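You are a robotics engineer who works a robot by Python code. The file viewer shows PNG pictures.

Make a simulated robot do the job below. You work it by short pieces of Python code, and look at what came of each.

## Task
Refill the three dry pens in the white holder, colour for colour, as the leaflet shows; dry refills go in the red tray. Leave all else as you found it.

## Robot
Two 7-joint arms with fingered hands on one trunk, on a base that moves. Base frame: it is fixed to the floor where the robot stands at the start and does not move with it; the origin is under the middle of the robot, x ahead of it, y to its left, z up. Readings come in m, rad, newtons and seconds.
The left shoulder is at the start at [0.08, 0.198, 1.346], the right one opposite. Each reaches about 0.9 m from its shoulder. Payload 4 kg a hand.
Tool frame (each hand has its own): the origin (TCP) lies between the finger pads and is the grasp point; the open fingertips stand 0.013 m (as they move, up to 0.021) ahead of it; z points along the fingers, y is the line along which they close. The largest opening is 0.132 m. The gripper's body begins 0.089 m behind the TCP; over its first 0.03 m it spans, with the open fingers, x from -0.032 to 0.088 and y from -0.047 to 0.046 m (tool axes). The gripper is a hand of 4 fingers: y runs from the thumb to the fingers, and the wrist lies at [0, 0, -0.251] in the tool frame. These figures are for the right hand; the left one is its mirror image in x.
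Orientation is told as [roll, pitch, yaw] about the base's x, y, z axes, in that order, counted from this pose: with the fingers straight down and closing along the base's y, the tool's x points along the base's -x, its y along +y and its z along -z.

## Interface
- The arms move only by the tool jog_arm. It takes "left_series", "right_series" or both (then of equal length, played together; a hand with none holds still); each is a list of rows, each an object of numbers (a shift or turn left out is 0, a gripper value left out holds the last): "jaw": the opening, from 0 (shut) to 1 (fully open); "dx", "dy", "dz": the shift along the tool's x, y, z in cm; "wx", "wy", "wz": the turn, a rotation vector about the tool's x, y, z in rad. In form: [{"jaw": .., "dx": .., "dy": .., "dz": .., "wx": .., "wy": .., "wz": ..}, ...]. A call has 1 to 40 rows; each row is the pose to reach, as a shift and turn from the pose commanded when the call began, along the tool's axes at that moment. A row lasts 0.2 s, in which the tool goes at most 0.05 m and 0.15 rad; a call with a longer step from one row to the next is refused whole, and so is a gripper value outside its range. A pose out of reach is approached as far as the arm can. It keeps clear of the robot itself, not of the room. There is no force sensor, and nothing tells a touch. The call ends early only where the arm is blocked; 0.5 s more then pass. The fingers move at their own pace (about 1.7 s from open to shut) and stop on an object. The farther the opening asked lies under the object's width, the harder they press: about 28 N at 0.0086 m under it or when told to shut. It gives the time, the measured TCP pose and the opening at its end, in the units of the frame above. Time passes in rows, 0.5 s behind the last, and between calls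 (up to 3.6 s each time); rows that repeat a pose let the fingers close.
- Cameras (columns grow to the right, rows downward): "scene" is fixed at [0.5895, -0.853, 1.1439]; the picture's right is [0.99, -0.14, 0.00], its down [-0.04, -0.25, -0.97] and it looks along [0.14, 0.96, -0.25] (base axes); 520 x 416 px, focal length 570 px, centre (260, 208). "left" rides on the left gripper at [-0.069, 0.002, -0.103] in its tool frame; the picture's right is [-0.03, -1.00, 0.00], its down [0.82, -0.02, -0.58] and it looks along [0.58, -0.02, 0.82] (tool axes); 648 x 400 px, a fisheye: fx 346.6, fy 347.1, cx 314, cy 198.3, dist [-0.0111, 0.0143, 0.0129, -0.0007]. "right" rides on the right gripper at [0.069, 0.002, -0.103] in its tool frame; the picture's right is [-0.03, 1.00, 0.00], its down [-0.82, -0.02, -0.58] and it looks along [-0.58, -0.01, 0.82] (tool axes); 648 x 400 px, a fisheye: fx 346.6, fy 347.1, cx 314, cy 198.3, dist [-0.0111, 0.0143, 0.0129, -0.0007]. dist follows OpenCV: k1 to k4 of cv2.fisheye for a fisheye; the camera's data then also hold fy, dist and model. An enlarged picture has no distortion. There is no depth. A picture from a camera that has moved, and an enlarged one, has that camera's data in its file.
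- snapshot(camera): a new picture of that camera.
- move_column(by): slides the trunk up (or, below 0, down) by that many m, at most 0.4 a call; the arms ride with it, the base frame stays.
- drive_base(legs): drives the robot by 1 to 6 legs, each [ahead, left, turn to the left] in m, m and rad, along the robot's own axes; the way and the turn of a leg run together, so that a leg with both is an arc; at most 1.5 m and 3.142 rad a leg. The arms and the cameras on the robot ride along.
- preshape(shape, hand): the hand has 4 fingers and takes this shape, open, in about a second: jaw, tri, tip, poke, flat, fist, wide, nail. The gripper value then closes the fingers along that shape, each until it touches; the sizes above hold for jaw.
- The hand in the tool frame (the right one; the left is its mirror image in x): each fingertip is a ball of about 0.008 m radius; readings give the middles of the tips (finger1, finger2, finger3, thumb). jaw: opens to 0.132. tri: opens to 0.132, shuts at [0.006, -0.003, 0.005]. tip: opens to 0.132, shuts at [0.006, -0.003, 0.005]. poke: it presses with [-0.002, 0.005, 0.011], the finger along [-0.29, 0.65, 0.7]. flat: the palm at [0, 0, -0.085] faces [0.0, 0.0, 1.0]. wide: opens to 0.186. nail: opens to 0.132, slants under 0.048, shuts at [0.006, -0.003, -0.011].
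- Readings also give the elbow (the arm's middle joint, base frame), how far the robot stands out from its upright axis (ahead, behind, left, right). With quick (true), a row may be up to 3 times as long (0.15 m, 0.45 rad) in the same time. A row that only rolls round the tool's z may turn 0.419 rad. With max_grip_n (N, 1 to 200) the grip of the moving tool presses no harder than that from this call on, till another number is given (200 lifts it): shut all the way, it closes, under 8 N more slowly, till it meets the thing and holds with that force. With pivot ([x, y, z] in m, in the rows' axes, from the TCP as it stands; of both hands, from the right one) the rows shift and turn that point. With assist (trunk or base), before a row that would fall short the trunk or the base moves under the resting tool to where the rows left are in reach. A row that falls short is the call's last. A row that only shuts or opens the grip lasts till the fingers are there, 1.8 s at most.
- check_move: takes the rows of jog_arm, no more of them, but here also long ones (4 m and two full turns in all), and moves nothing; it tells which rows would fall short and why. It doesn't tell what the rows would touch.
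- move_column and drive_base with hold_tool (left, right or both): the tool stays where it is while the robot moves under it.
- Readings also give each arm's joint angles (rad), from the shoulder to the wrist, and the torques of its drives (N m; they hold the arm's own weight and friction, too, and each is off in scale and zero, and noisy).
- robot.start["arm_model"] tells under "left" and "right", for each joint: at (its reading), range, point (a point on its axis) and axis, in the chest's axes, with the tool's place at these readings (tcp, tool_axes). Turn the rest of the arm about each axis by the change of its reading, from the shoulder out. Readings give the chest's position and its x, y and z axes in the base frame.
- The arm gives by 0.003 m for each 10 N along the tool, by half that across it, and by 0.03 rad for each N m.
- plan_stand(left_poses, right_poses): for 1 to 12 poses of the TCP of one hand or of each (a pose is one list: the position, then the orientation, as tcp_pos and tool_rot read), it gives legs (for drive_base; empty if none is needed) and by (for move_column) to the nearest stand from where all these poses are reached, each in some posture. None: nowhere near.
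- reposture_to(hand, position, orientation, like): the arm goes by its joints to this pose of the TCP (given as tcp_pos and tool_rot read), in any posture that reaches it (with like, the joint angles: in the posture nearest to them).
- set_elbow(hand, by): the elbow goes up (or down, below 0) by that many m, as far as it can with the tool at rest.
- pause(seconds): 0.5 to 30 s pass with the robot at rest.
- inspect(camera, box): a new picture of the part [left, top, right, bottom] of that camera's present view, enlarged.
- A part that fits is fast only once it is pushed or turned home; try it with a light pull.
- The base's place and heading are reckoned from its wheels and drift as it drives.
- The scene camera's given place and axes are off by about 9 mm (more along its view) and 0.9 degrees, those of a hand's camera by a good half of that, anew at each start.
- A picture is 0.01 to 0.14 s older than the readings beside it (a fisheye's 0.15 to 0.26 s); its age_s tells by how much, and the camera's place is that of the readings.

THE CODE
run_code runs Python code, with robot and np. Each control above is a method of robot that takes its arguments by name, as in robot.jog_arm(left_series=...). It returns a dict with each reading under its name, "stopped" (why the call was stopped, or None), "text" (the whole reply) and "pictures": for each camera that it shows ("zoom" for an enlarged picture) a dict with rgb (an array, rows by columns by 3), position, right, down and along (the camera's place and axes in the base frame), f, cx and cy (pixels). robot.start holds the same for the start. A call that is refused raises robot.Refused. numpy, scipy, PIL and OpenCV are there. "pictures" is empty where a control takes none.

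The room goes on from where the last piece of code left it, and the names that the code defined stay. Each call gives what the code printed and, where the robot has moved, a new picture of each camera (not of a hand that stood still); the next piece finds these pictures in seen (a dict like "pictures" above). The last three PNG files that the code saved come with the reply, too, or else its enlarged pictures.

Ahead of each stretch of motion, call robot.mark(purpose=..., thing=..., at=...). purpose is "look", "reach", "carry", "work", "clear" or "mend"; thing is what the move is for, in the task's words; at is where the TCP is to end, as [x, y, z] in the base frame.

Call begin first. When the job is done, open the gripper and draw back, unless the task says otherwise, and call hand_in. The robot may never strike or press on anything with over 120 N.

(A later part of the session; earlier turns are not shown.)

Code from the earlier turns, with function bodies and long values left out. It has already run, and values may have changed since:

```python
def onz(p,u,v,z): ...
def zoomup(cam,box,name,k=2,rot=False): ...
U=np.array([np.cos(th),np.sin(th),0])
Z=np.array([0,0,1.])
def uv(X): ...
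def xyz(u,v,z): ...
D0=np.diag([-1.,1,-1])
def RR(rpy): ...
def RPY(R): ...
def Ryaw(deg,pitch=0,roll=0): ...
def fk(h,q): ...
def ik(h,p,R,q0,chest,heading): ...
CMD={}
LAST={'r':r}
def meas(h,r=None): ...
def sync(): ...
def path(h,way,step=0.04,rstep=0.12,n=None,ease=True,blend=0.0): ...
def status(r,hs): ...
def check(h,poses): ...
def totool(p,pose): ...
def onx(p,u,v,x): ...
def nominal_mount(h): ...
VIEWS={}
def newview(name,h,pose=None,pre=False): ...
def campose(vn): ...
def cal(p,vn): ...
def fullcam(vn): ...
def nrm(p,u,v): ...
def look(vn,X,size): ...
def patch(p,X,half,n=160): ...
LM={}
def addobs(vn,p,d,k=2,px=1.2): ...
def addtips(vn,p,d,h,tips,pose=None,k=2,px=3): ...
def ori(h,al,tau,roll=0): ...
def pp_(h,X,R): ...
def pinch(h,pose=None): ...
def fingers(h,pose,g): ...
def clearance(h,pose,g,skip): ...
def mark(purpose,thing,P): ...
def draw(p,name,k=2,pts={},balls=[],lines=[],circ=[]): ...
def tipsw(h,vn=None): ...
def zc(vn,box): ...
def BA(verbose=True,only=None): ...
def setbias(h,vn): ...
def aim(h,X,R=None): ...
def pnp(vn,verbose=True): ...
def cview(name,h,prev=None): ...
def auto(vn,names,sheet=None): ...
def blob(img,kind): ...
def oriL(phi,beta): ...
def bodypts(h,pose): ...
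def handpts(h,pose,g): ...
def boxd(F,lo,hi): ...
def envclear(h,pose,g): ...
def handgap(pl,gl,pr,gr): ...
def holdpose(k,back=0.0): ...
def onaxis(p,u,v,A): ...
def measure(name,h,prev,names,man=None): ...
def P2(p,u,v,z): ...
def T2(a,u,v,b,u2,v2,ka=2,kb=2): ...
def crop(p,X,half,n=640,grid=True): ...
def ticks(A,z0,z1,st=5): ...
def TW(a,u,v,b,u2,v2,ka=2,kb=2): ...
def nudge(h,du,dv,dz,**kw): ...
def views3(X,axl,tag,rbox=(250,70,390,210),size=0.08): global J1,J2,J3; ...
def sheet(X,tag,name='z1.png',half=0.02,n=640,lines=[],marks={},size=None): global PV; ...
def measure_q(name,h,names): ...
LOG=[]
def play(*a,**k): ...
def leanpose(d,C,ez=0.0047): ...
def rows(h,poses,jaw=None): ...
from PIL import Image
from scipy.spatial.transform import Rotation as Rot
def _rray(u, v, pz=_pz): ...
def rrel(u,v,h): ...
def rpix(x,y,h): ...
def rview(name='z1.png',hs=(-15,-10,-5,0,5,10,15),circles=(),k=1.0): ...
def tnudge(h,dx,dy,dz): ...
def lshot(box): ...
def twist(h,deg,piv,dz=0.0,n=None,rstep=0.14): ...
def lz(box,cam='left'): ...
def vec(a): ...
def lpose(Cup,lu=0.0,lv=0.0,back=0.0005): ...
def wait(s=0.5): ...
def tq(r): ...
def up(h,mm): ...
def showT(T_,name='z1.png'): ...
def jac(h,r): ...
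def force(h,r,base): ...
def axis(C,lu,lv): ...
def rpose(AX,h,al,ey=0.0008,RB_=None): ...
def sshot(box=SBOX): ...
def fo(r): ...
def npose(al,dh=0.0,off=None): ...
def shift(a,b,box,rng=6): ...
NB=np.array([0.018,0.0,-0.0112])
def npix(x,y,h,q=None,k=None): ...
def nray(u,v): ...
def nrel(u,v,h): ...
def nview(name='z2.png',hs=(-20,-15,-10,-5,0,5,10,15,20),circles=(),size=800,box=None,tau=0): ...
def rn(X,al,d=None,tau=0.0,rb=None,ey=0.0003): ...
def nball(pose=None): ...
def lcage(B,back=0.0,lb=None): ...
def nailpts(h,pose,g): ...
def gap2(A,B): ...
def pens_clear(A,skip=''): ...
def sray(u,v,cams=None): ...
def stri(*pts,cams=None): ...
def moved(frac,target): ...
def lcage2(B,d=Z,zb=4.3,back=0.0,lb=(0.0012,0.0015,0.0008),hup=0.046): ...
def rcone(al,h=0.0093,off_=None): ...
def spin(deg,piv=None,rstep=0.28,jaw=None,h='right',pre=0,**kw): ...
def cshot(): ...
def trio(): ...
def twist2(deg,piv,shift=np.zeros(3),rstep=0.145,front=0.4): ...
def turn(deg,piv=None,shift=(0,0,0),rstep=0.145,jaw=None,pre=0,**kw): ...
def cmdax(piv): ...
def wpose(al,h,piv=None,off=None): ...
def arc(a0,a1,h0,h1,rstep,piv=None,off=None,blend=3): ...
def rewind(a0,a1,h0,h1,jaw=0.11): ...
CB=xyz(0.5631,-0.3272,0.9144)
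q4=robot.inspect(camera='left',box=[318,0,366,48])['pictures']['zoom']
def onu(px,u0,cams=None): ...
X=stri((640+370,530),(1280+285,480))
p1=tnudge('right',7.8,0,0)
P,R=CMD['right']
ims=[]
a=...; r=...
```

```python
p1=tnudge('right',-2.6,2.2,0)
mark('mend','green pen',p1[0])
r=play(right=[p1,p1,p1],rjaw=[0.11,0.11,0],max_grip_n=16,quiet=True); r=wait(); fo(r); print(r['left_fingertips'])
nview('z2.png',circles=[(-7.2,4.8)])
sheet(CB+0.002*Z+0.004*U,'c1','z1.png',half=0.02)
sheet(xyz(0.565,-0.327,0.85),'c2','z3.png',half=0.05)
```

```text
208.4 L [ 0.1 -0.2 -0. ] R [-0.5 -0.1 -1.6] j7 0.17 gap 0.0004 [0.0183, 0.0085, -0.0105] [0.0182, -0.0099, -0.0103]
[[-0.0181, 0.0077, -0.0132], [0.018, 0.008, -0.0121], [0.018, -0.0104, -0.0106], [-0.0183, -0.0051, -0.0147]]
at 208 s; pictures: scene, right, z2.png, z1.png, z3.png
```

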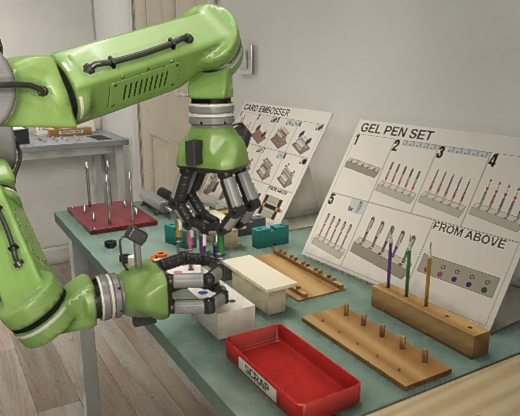

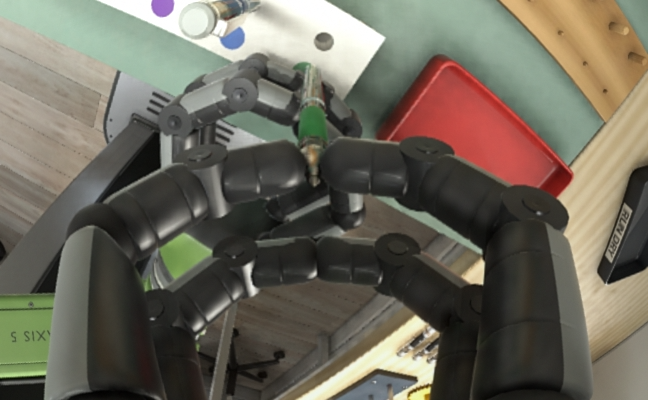

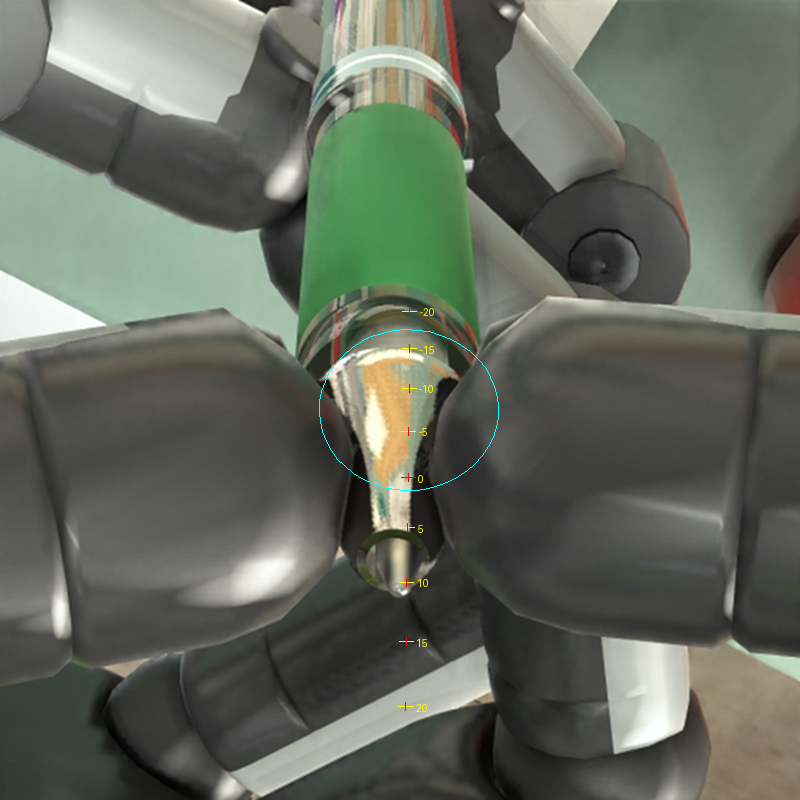

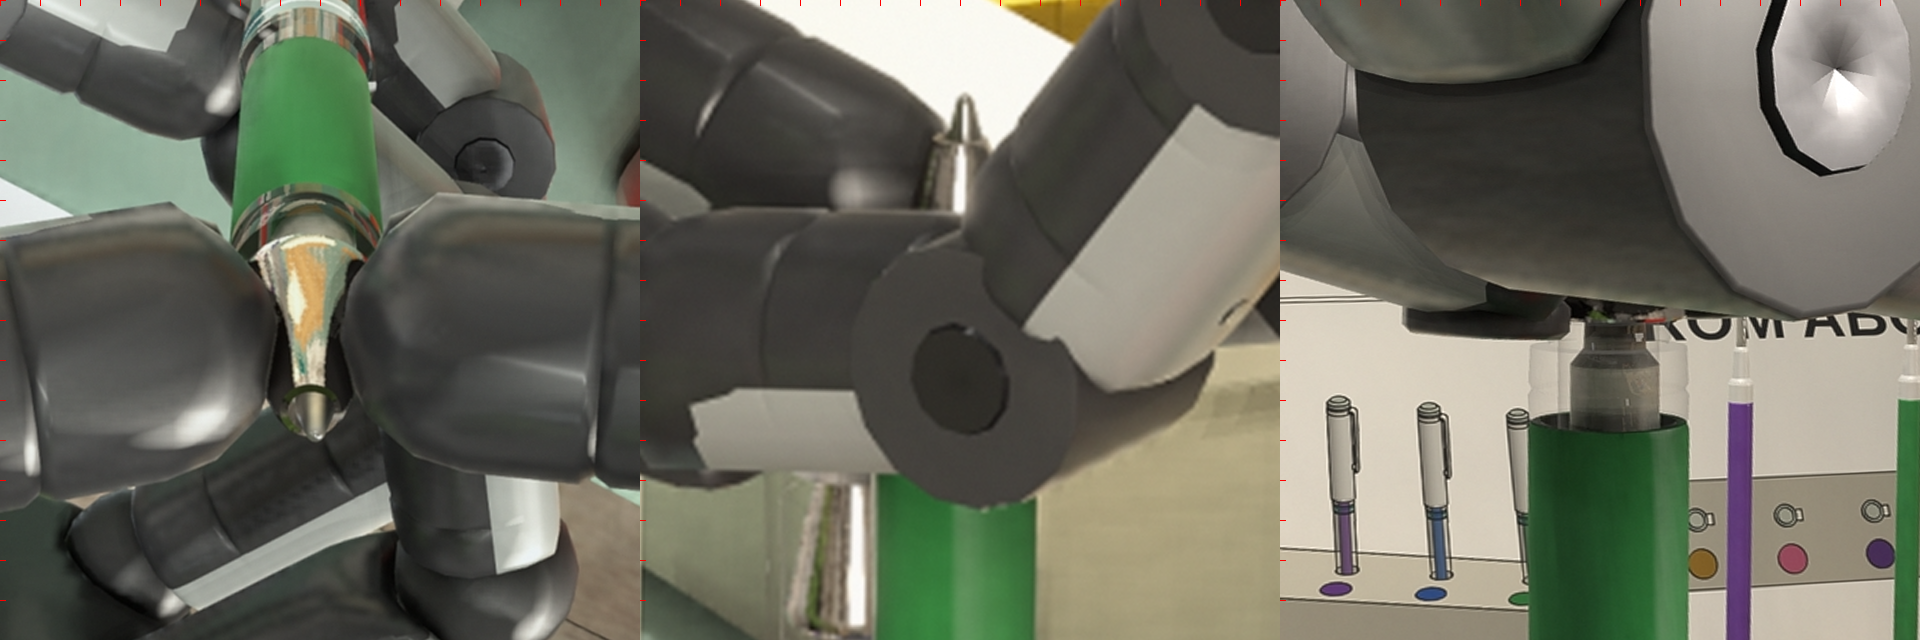

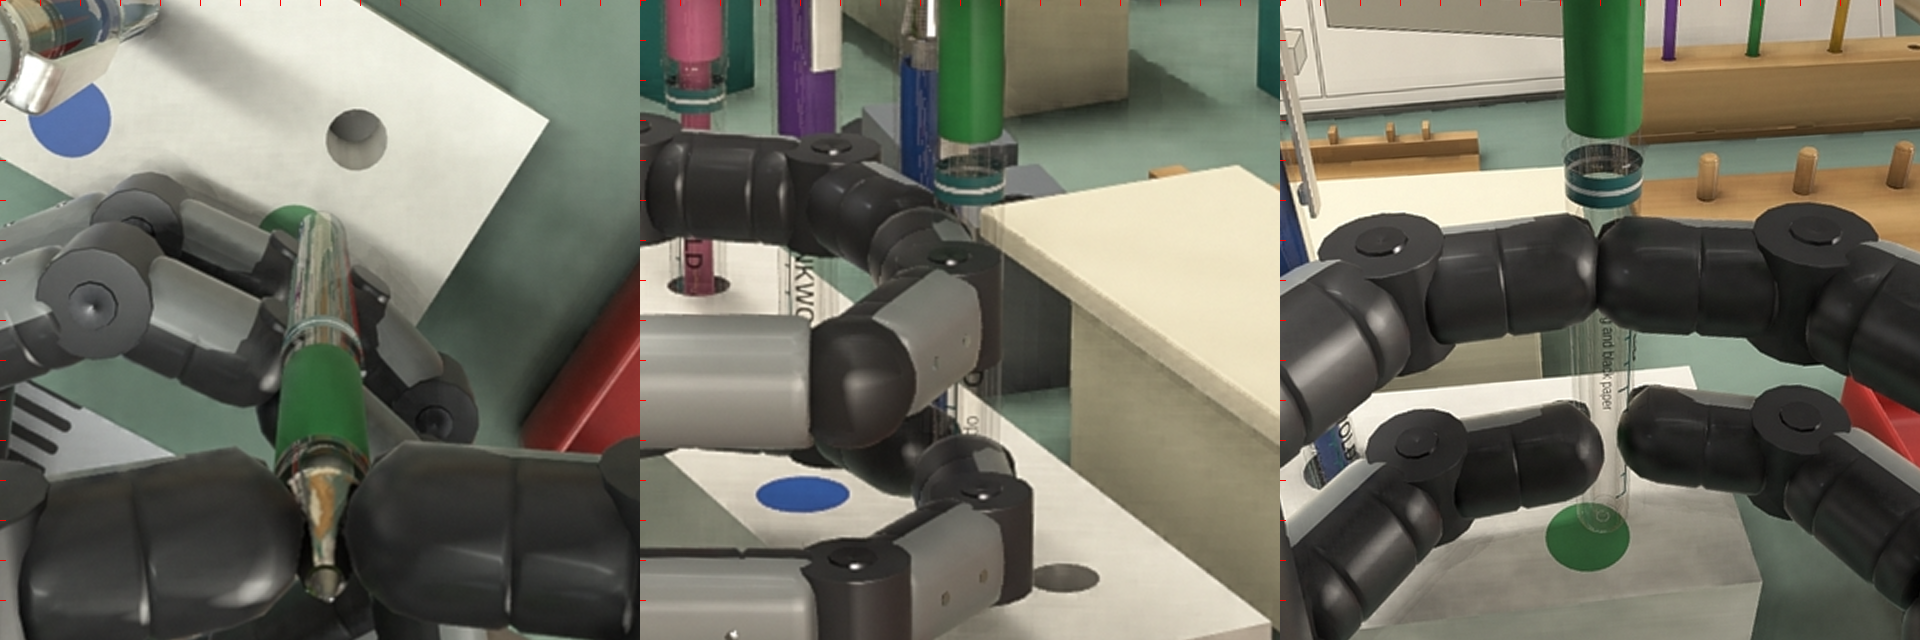

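```python
Xr=stri((971,177),(1604,172))
Xb=stri((318,228),(1602,512))
o,dd=sray(1602,512); print('bottom from left',uv(o+dd*(0.8036-o[2])/dd[2]))
sheet(CB+0.002*Z+0.004*U,'c3','z1.png',half=0.02)
Xs=stri((956,500),(1608,500)); Xs=stri((312,320),(1610,340))
print('left true',uv(pinch('left',VIEWS['Lc3']['fit'])))
for e in LOG[-40:]:
    Rm=Rot.from_euler('xyz',e['right_tool_rot']).as_matrix()@D0 if 'right_tool_rot' in e else None
    print(e['time'],np.round(uv(np.array(e['right_tcp_pos'])+Rm@NB),4), np.round(np.degrees(e['right_tool_rot']),1),e['right_joint angles'][6])
```

```text
uvz [ 0.5667 -0.3279  0.8742] res [0.5, 0.5]
uvz [ 0.567  -0.3265  0.801 ] res [1.2, 1.2]
bottom from left [ 0.565  -0.3274  0.8036]
uvz [ 0.5666 -0.3277  0.9049] res [0.1, 0.1]
uvz [ 0.5662 -0.3274  0.9152] res [0.3, 0.3]
left true [ 0.5766 -0.3278  0.8638]
154.0 [ 0.5576 -0.3276  0.9242] [  0.3   0.1 -91.8] 2.693
154.5 [ 0.5577 -0.3276  0.9243] [  0.3   0.1 -91.8] 2.693
158.0 [ 0.5588 -0.3273  0.9265] [-0.1 -0.1 18.1] 0.976
158.5 [ 0.5585 -0.3274  0.9265] [ 0.   0.  17.8] 0.977
162.0 [ 0.5582 -0.3257  0.927 ] [ -0.3   0.6 127.9] -0.853
162.5 [ 0.5581 -0.3258  0.927 ] [ -0.2   0.5 127.7] -0.85
165.8 [ 0.5577 -0.3265  0.9268] [   0.3    0.4 -127.1] -2.747
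166.3 [ 0.558  -0.3263  0.9268] [   0.4    0.2 -127.1] -2.747
171.6 [ 0.5584 -0.3262  0.9258] [  0.3   0.2 -94.3] 2.606
172.1 [ 0.5582 -0.326   0.9256] [  0.3   0.2 -94.1] 2.604
173.6 [ 0.5584 -0.326   0.926 ] [  0.3   0.2 -94.1] 2.604
178.7 [ 0.5584 -0.3263  0.9261] [   0.4    0.3 -127. ] -2.745
179.2 [ 0.5584 -0.3261  0.926 ] [   0.2    0.5 -126.7] -2.749
180.1 [ 0.5584 -0.3269  0.9275] [   0.2    0.5 -127. ] -2.752
180.6 [ 0.5582 -0.3265  0.9272] [   0.3    0.5 -127. ] -2.747
181.0 [ 0.5589 -0.3272  0.9276] [   0.3    0.3 -127.1] -2.751
181.5 [ 0.5586 -0.3262  0.9269] [   0.3    0.3 -127.1] -2.751
186.8 [ 0.5595 -0.3286  0.9269] [  0.2   0.  -94.4] 2.592
187.3 [ 0.5593 -0.3286  0.9268] [  0.2   0.1 -94.3] 2.588
188.2 [ 0.5627 -0.3259  0.9246] [  0.2   0.1 -94.3] 2.592
188.7 [ 0.5628 -0.3259  0.9246] [  0.2   0.1 -94.3] 2.592
189.8 [ 0.5629 -0.326   0.9248] [  0.2   0.1 -94.3] 2.592
190.5 [ 0.5624 -0.3259  0.9251] [  0.3   0.2 -94.2] 2.621
191.1 [ 0.5624 -0.3259  0.9251] [  0.3   0.3 -94.2] 2.621
192.8 [ 0.5623 -0.3259  0.9251] [  0.3   0.3 -94.2] 2.62
193.3 [ 0.5622 -0.3258  0.9251] [  0.3   0.2 -94.2] 2.62
194.0 [ 0.5621 -0.3259  0.9251] [  0.3   0.2 -94.2] 2.62
194.6 [ 0.563  -0.3256  0.9272] [  0.3   0.2 -94.2] 2.621
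200.1 [ 0.5629 -0.328   0.9281] [  -0.2    0.4 -127. ] -2.78
200.6 [ 0.5626 -0.3275  0.9278] [  -0.2    0.4 -127.1] -2.777
202.3 [ 0.5613 -0.3271  0.9247] [   0.     0.3 -127.1] -2.77
202.8 [ 0.5611 -0.3272  0.9247] [   0.     0.3 -127.1] -2.77
203.7 [ 0.569  -0.3239  0.9246] [   0.     0.2 -127.1] -2.761
204.2 [ 0.5688 -0.324   0.9243] [   0.     0.3 -127.1] -2.759
204.8 [ 0.5688 -0.324   0.9243] [   0.     0.2 -127.1] -2.759
205.3 [ 0.5688 -0.324   0.9243] [   0.     0.3 -127.1] -2.759
205.8 [ 0.5688 -0.3239  0.9243] [   0.     0.2 -127.1] -2.759
206.3 [ 0.5688 -0.3239  0.9243] [   0.     0.2 -127.1] -2.759
207.9 [ 0.5689 -0.327   0.9231] [   0.     0.2 -127.1] -2.77
208.4 [ 0.5676 -0.3264  0.9243] [   0.1    0.3 -127.1] -2.77
at 208 s; pictures: z1.png
```

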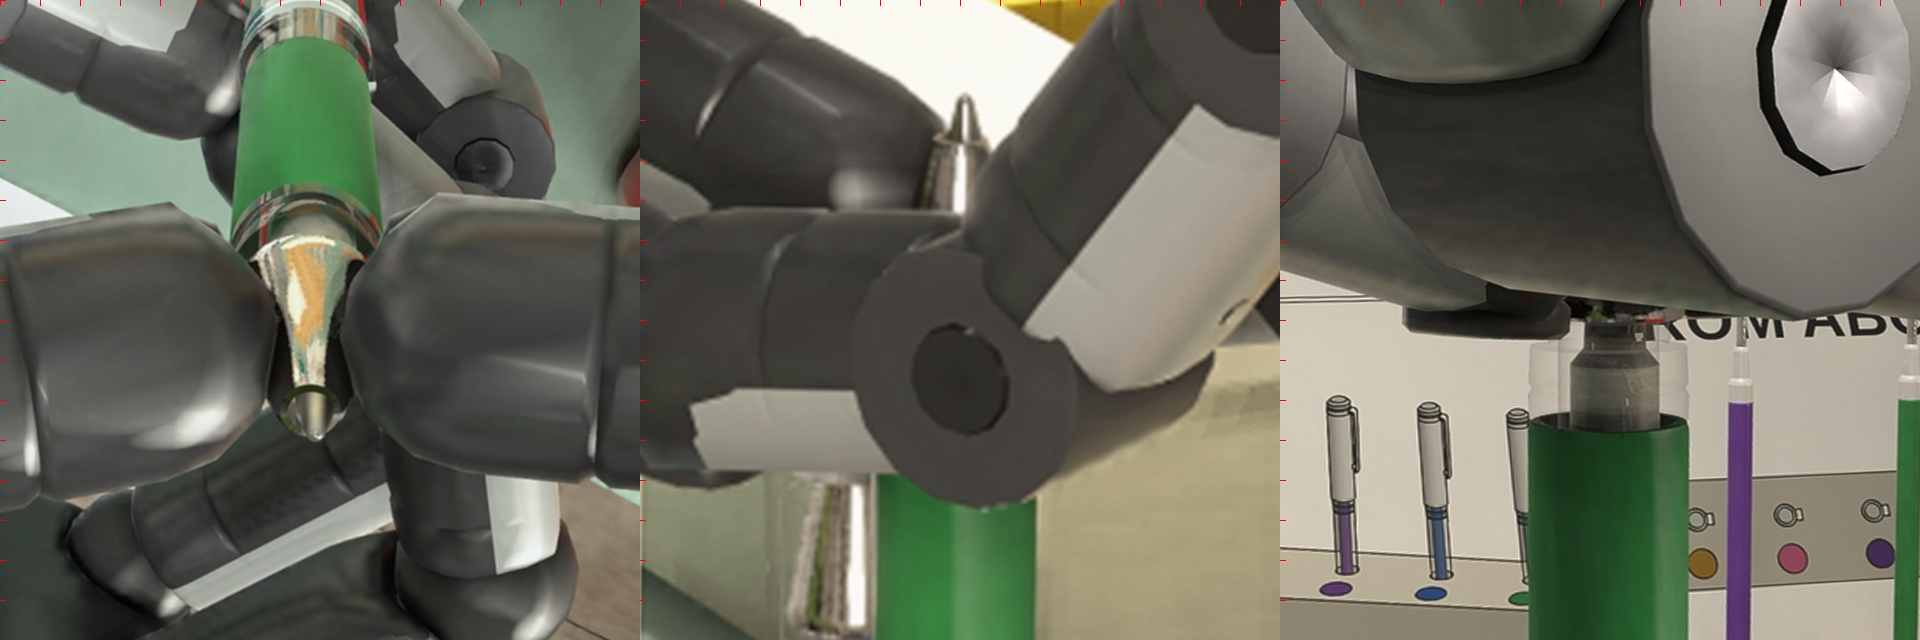

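```python
r=play(right=[up('right',-1.2)],rjaw=0,quiet=True); fo(r)
L0=CMD['left']; L1=tnudge('left',0,0,4.2)
mark('mend','green pen barrel',L1[0])
r=play(left=[L0,L1,L1],ljaw=0.1,max_grip_n=20,quiet=True); r=wait(); fo(r);print(r['left_fingertips'])
sheet(xyz(0.565,-0.327,0.86),'c4','z1.png',half=0.06)
print('left true',uv(pinch('left',VIEWS['Lc4']['fit'])))
```

```text
208.9 L [ 1.3 -0.9  0.1] R [ 0.4  0.8 -4. ] j7 0.19 gap 0.0004 [0.0183, 0.0085, -0.0105] [0.0182, -0.0099, -0.0103]
211.2 L [ 0.  -0.1  0.2] R [-0.6 -0.3 -3.5] j7 0.21 gap 0.0004 [0.0183, 0.0085, -0.0105] [0.0182, -0.0099, -0.0103]
[[-0.0179, 0.0133, -0.0114], [0.0183, 0.014, -0.0104], [0.0187, -0.0142, -0.0096], [-0.0181, -0.0133, -0.0114]]
left true [ 0.5809 -0.3283  0.8638]
at 211 s; pictures: scene, left, z1.png
```

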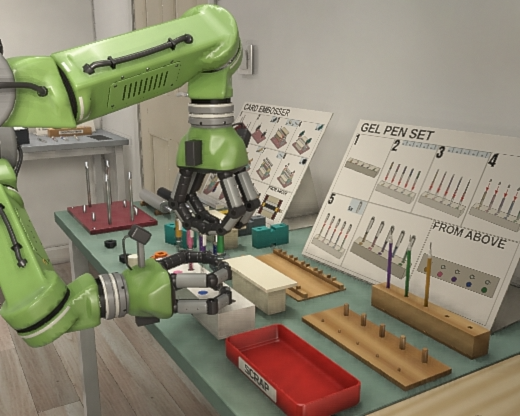

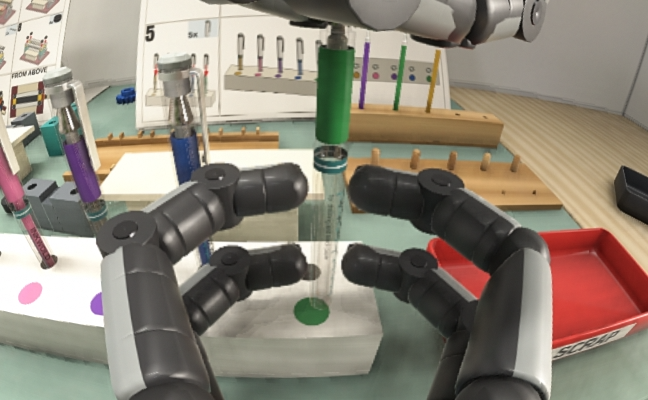

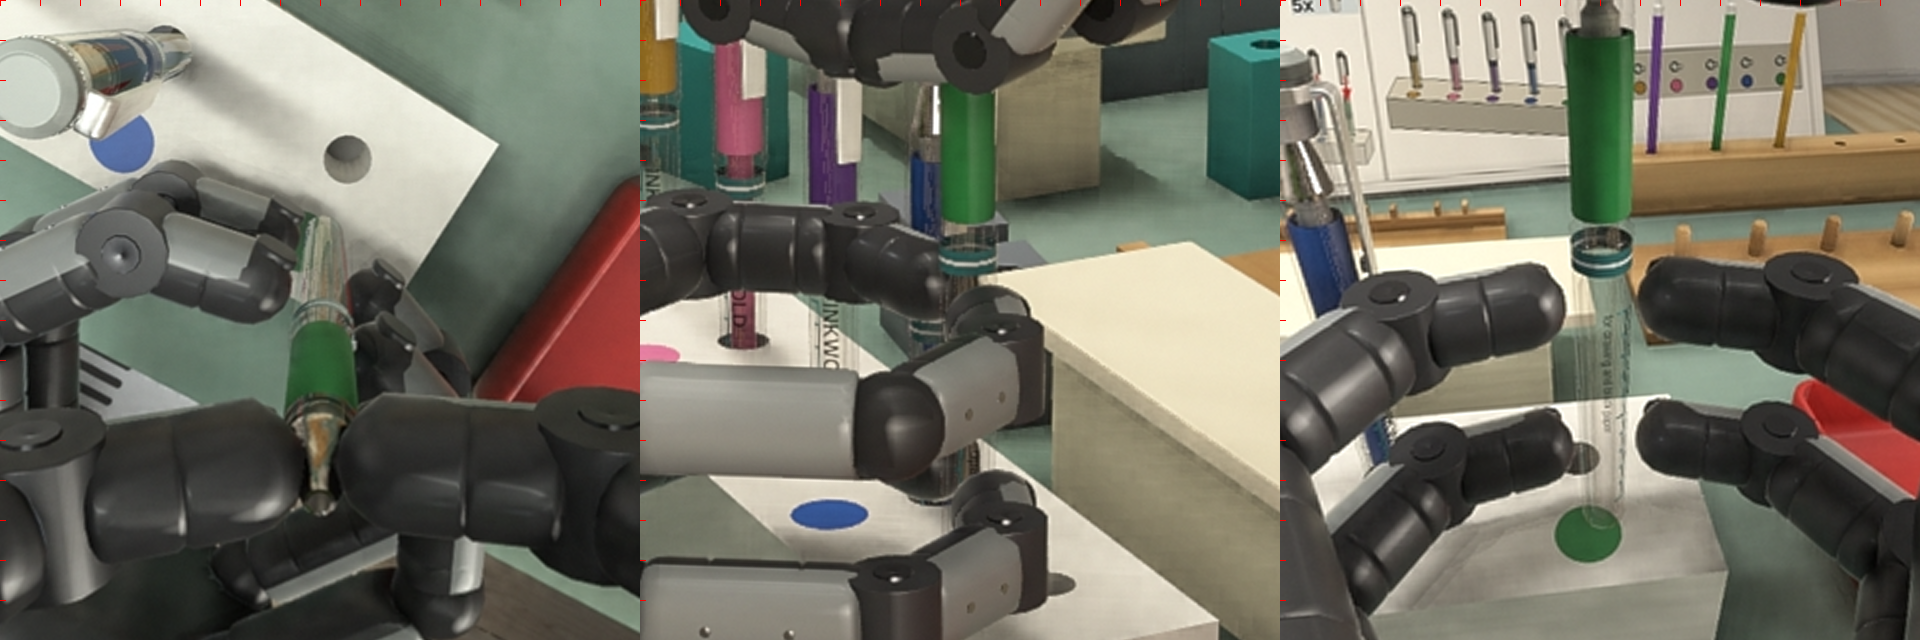

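```python
stri((969,255),(1601,252))
r=play(left=[CMD['left']],ljaw=0,max_grip_n=20,quiet=True); r=wait(); fo(r); print(r['left_fingertips'],r['left_finger_gap'])
sheet(xyz(0.565,-0.327,0.86),'c5','z1.png',half=0.04)
print('left true',uv(pinch('left',VIEWS['Lc5']['fit'])))
LWg=CMD['left']
```

```text
uvz [ 0.5668 -0.3275  0.8731] res [0.3, 0.3]
212.8 L [ 1.1 -0.1  0.3] R [-1.2 -0.2 -3. ] j7 0.19 gap 0.0004 [0.0183, 0.0085, -0.0105] [0.0182, -0.0099, -0.0103]
[[-0.0178, 0.0101, -0.0116], [0.0182, 0.0103, -0.0122], [0.0175, -0.0092, -0.0123], [-0.0186, -0.0105, -0.012]] 0.0063
left true [ 0.5808 -0.3284  0.8638]
at 213 s; pictures: scene, left, z1.png
```

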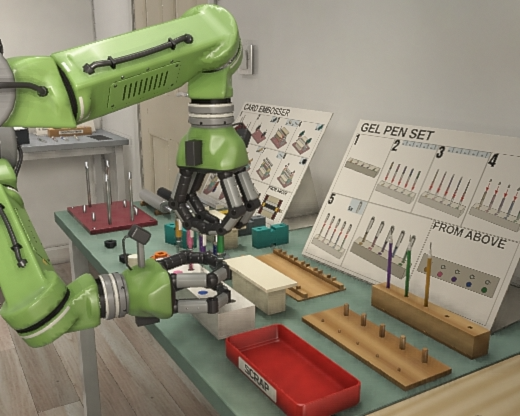

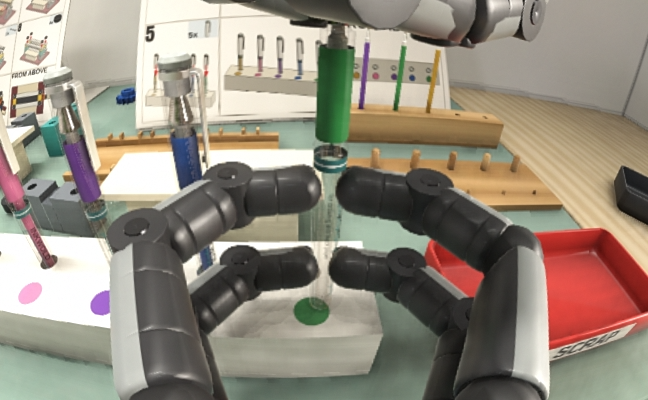

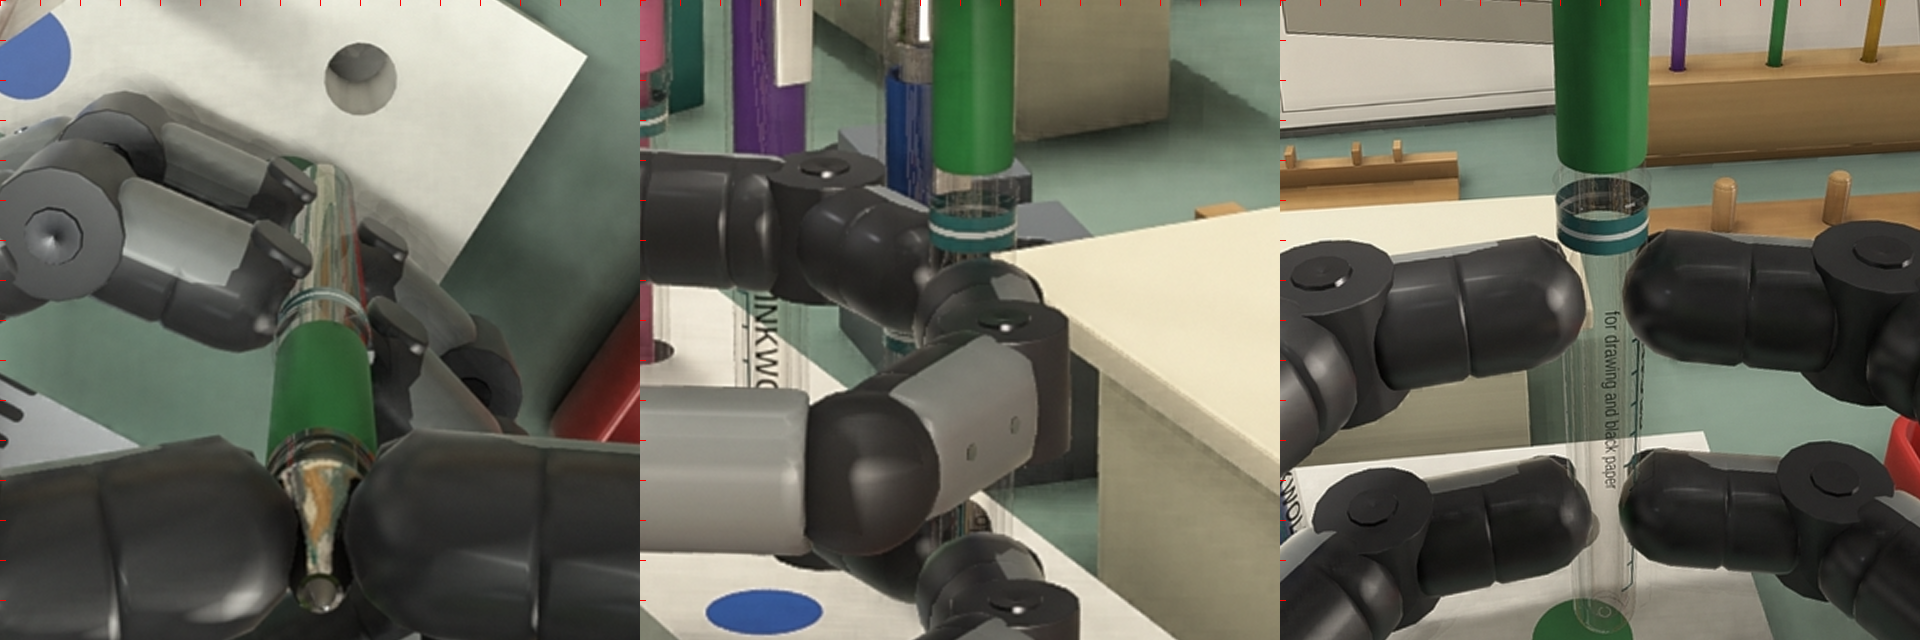

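```python
mark('work','cone of the green pen',up('right',3.8)[0])
r=play(right=[up('right',1.9),up('right',3.8)],rjaw=0,quiet=True); r=wait(); fo(r); print(r['left_fingertips'])
q5=robot.inspect(camera='left',box=[312,0,360,48])['pictures']['zoom']
Image.fromarray(np.hstack([q4['rgb'],q5['rgb']])).resize((1600,800),Image.LANCZOS).save('z2.png')
sheet(CB+0.002*Z+0.004*U,'c6','z1.png',half=0.02)
```

```text
214.0 L [ 0.9 -0.5 -0. ] R [-0.8  0.3 -0.1] j7 0.16 gap 0.0005 [0.0183, 0.0085, -0.0105] [0.0182, -0.0099, -0.0103]
[[-0.0178, 0.0101, -0.0116], [0.0182, 0.0103, -0.0122], [0.0175, -0.0092, -0.0123], [-0.0186, -0.0105, -0.012]]
at 214 s; pictures: scene, z2.png, z1.png
```

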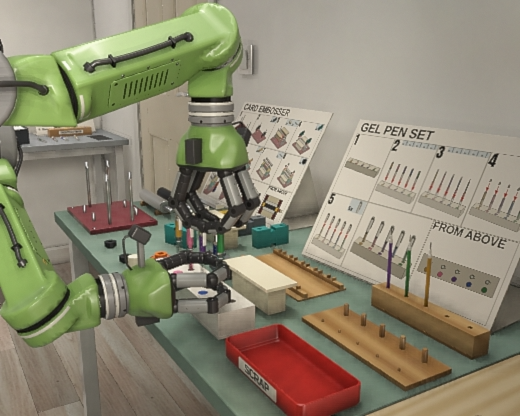

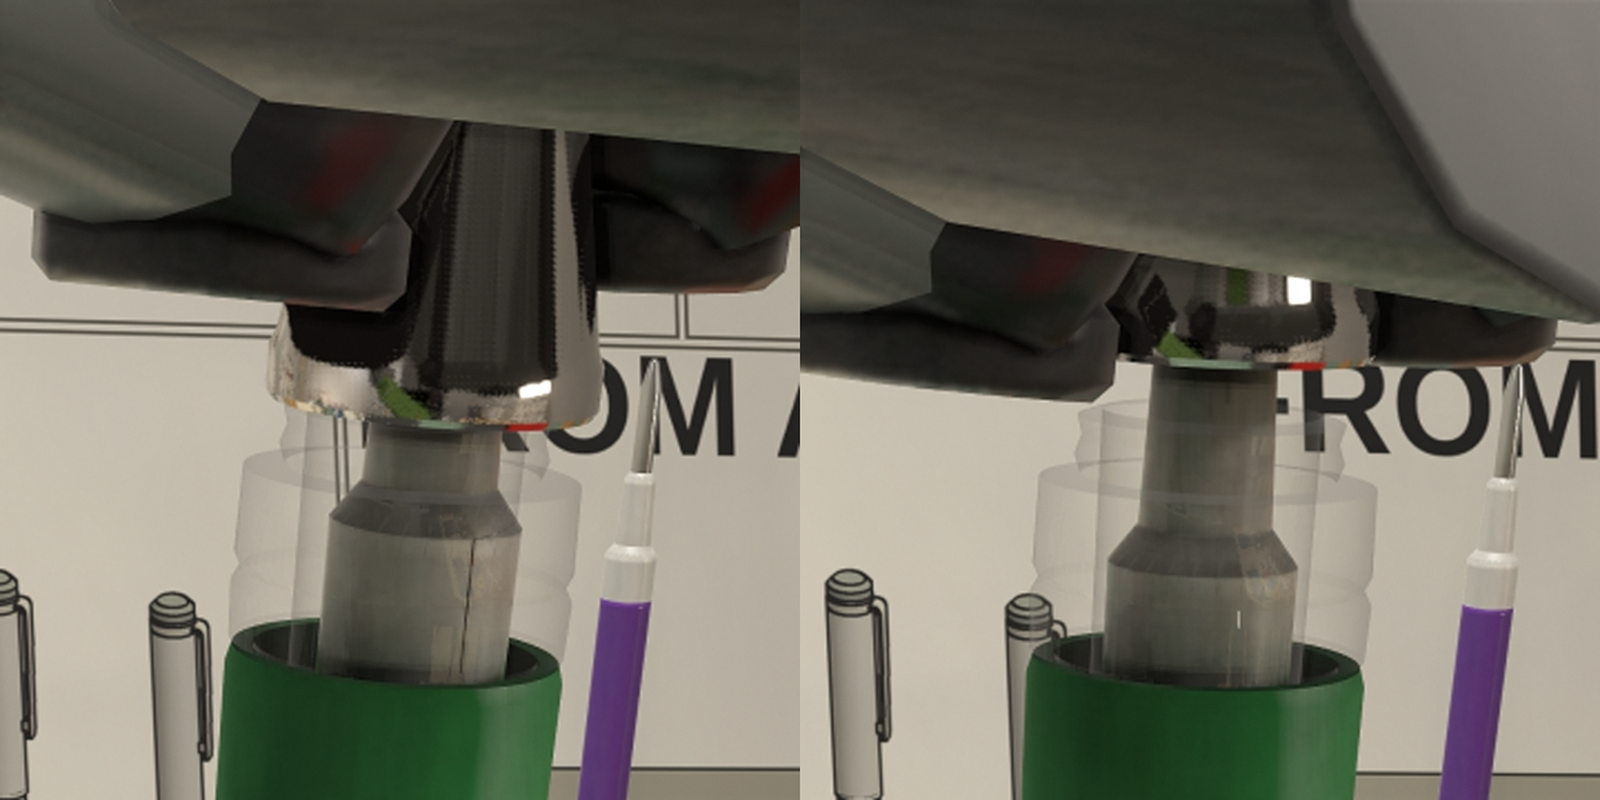

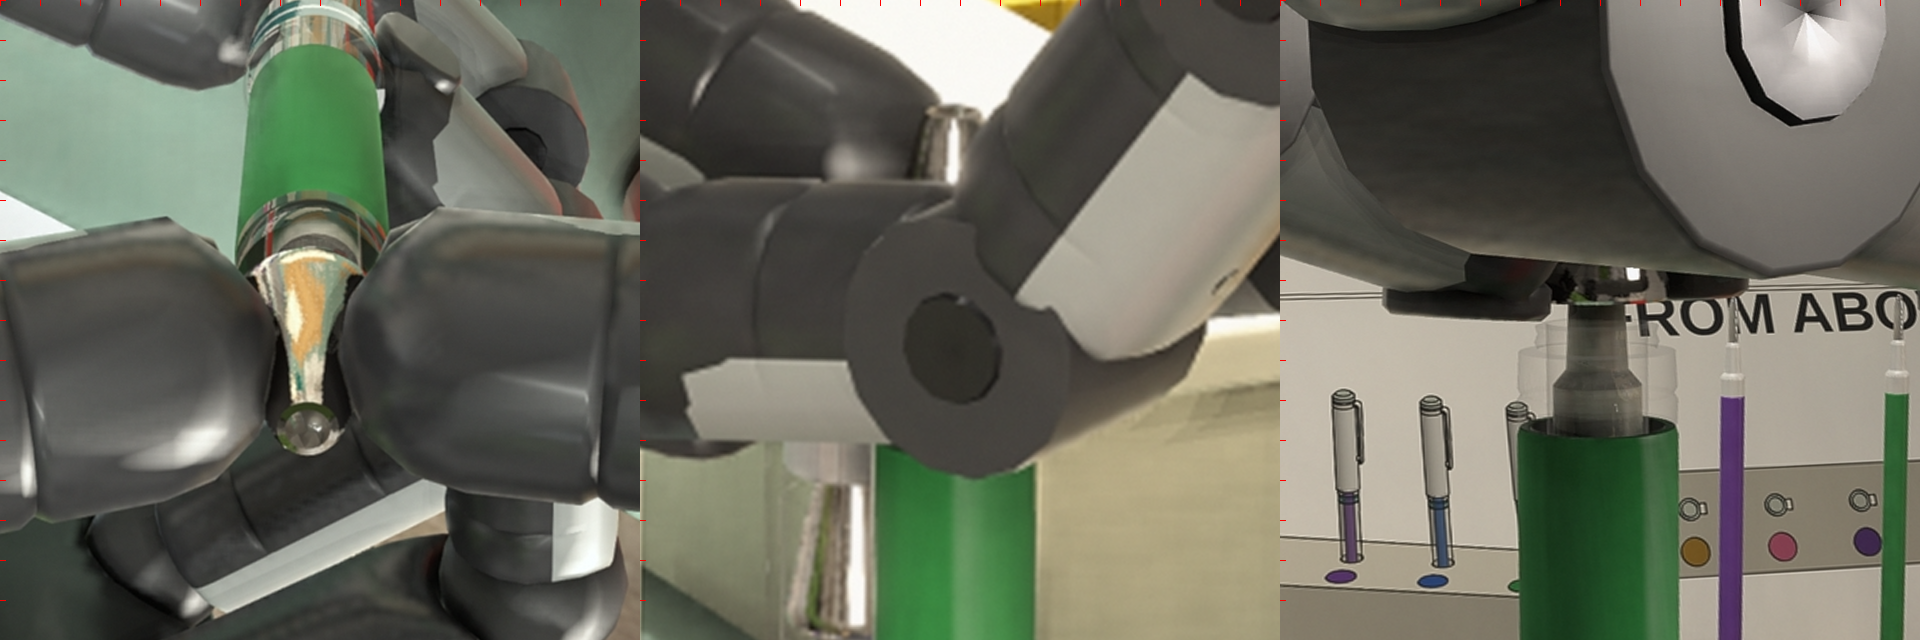

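```python
print({k:np.round(uv(LM[k]),4) for k in ['pin1','pin2','pin3','pin5','peg1','peg2','peg3','peg5']})
ZB=0.7676
PIN2=LM['pin2'].copy(); PIN2[2]=ZB
ALP=228.6
tgt=rn(PIN2+Z*(0.0078+0.013),ALP,rb=np.array([-0.002,-0.002,-0.0005]))
mid=rn(xyz(0.675,-0.415,0.925),ALP)
a=path('right',[up('right',20)],step=0.008,ease=False)
save=CMD['right']; CMD['right']=a[-1]
b=path('right',[up('right',6),mid,(tgt[0]+Z*0.05,tgt[1]),tgt],step=0.035,blend=0.6)
CMD['right']=save
po=a+b; print(len(po)); check('right',po)
mark('carry','cone of the green pen',tgt[0]-Z*0.013)
r=play(right=po,rjaw=0,quiet=True); r=wait(); fo(r); print(r['left_fingertips'])
nview('z2.png',circles=[(-7.4,4.7),(-16.4,1.65)])
sheet(PIN2+Z*0.01,'d1','z1.png',half=0.03)
sheet(xyz(0.567,-0.3277,0.915),'d2','z3.png',half=0.02)
```

```text
{'pin1': array([ 0.6992, -0.3929,  0.7723]), 'pin2': array([ 0.6994, -0.4325,  0.7717]), 'pin3': array([ 0.6995, -0.4723,  0.7714]), 'pin5': array([ 0.6989, -0.5516,  0.7715]), 'peg1': array([ 0.7427, -0.3928,  0.7862]), 'peg2': array([ 0.7432, -0.4325,  0.7862]), 'peg3': array([ 0.743 , -0.4723,  0.7862]), 'peg5': array([ 0.7424, -0.5514,  0.7861])}
14
every row is in reach
right fingertips at the last pose, as now bent (base frame): [[0.817, -0.15, 0.789], [0.79, -0.174, 0.791], [0.782, -0.167, 0.791], [0.803, -0.137, 0.788]]
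217.8 L [ 0.8 -0.1 -1. ] R [ 0.2 -0.2  4. ] j7 0.21 gap 0.0 [0.0178, 0.0051, -0.012] [0.0192, -0.0059, -0.0124]
[[-0.0178, 0.0101, -0.0116], [0.0182, 0.0103, -0.0122], [0.0175, -0.0092, -0.0123], [-0.0186, -0.0105, -0.012]]
at 218 s; pictures: scene, right, left, z2.png, z1.png, z3.png
```

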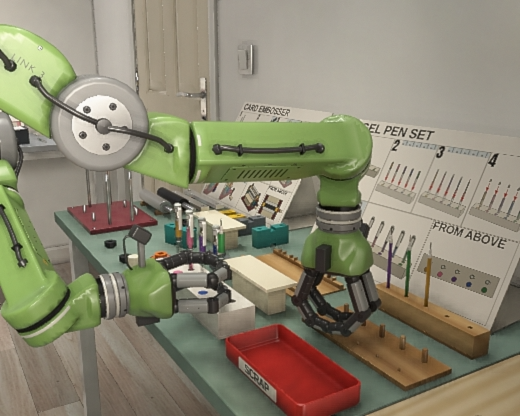

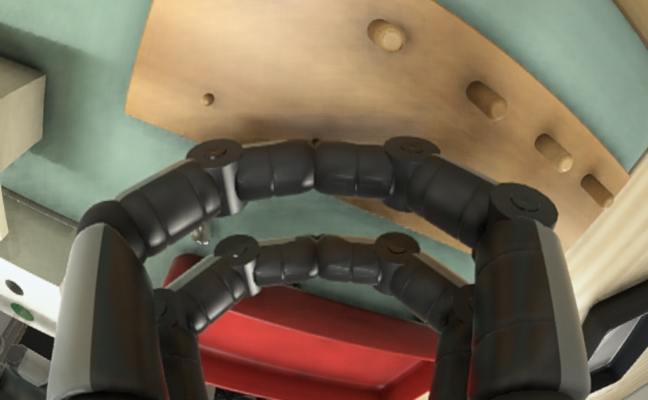

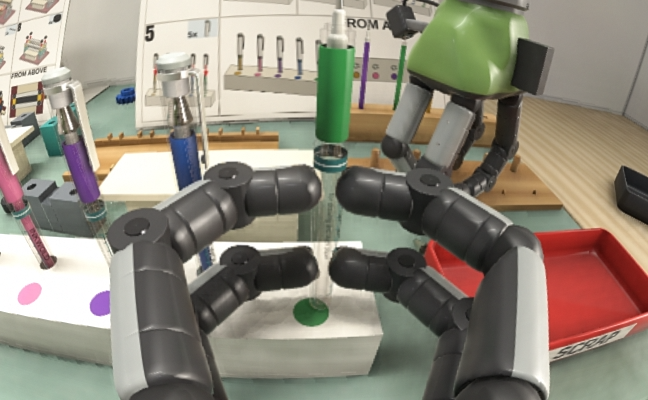

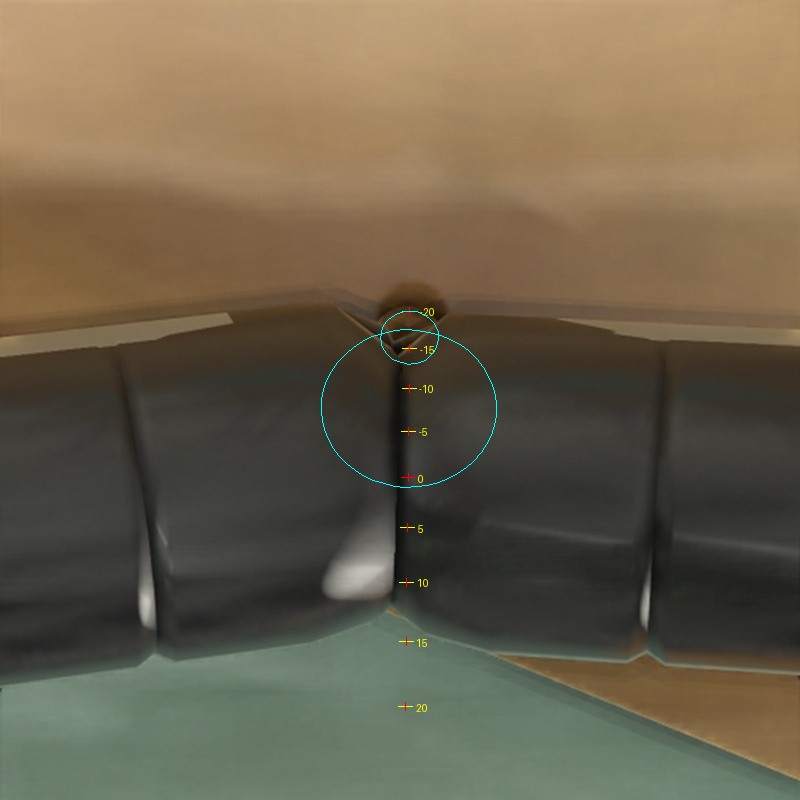

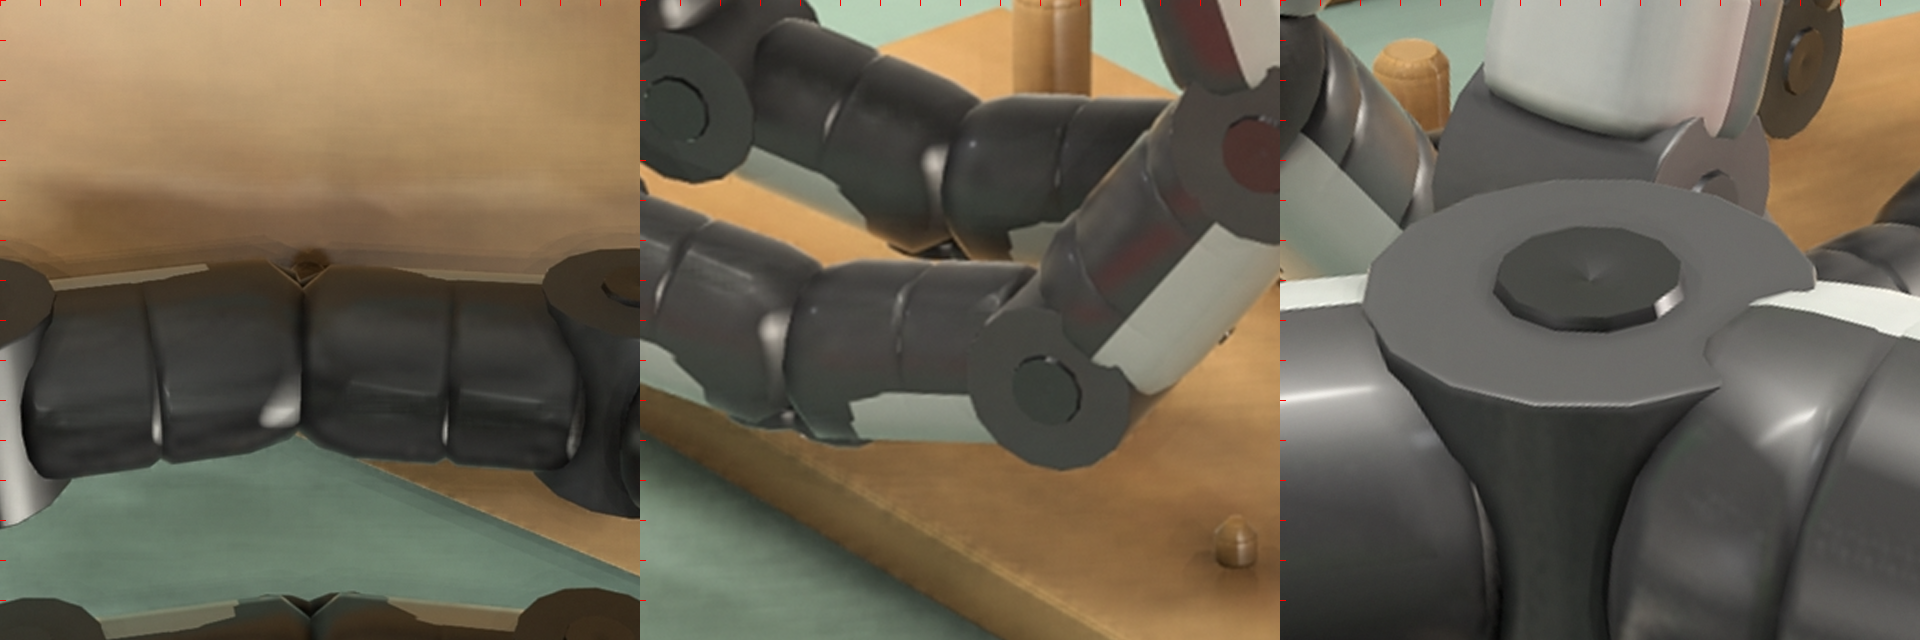

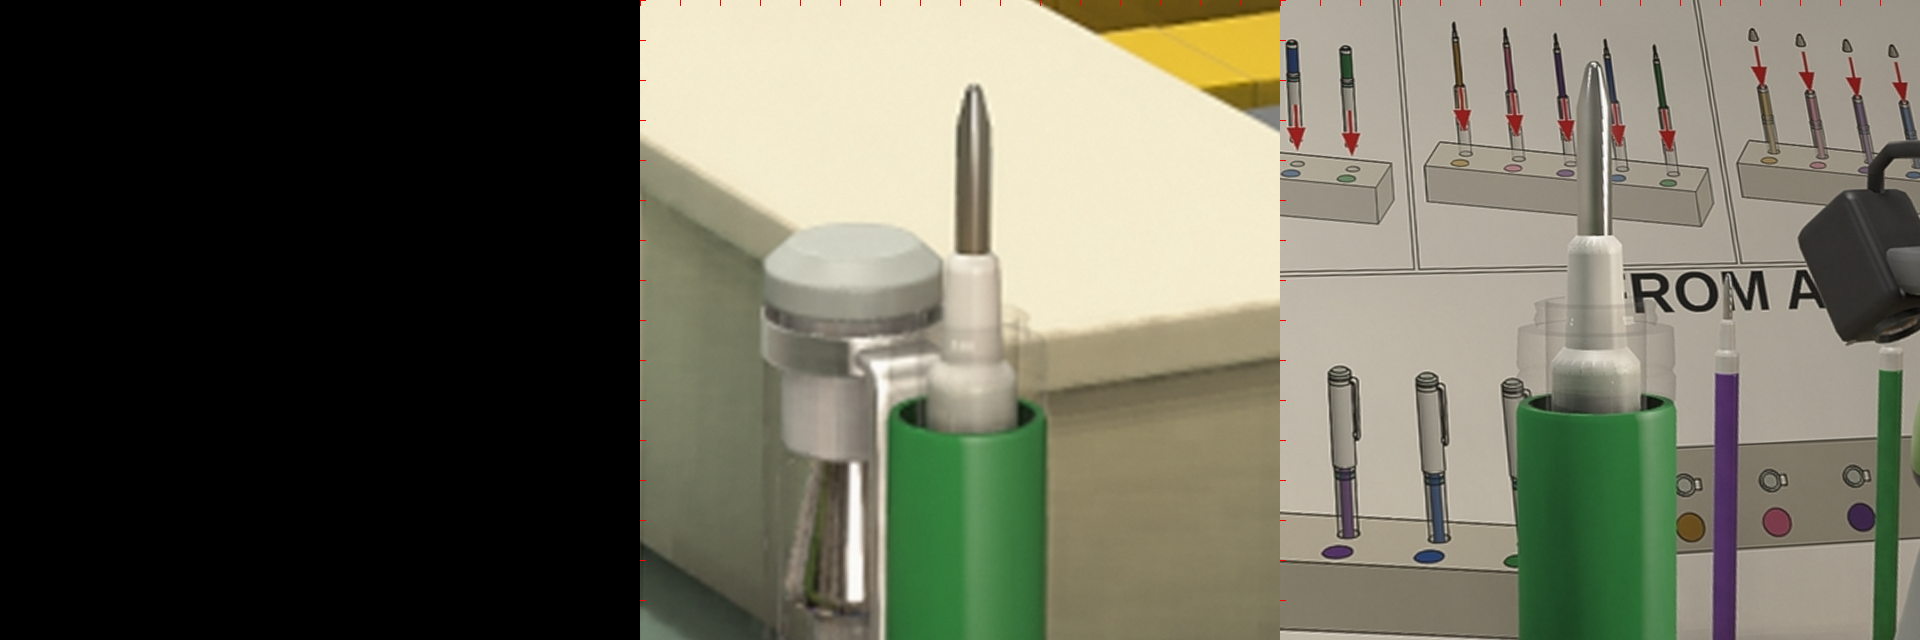

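```python
a=robot.inspect(camera='right',box=[160,195,250,275])['pictures']['zoom']
b=robot.inspect(camera='scene',box=[240,290,330,362])['pictures']['zoom']
c=robot.inspect(camera='left',box=[360,190,480,270])['pictures']['zoom']
Image.fromarray(a['rgb']).save('z1.png');Image.fromarray(b['rgb']).resize((1040,832),Image.LANCZOS).save('z2.png');Image.fromarray(c['rgb']).save('z3.png')
```

```text
at 218 s; pictures: z1.png, z2.png, z3.png
```

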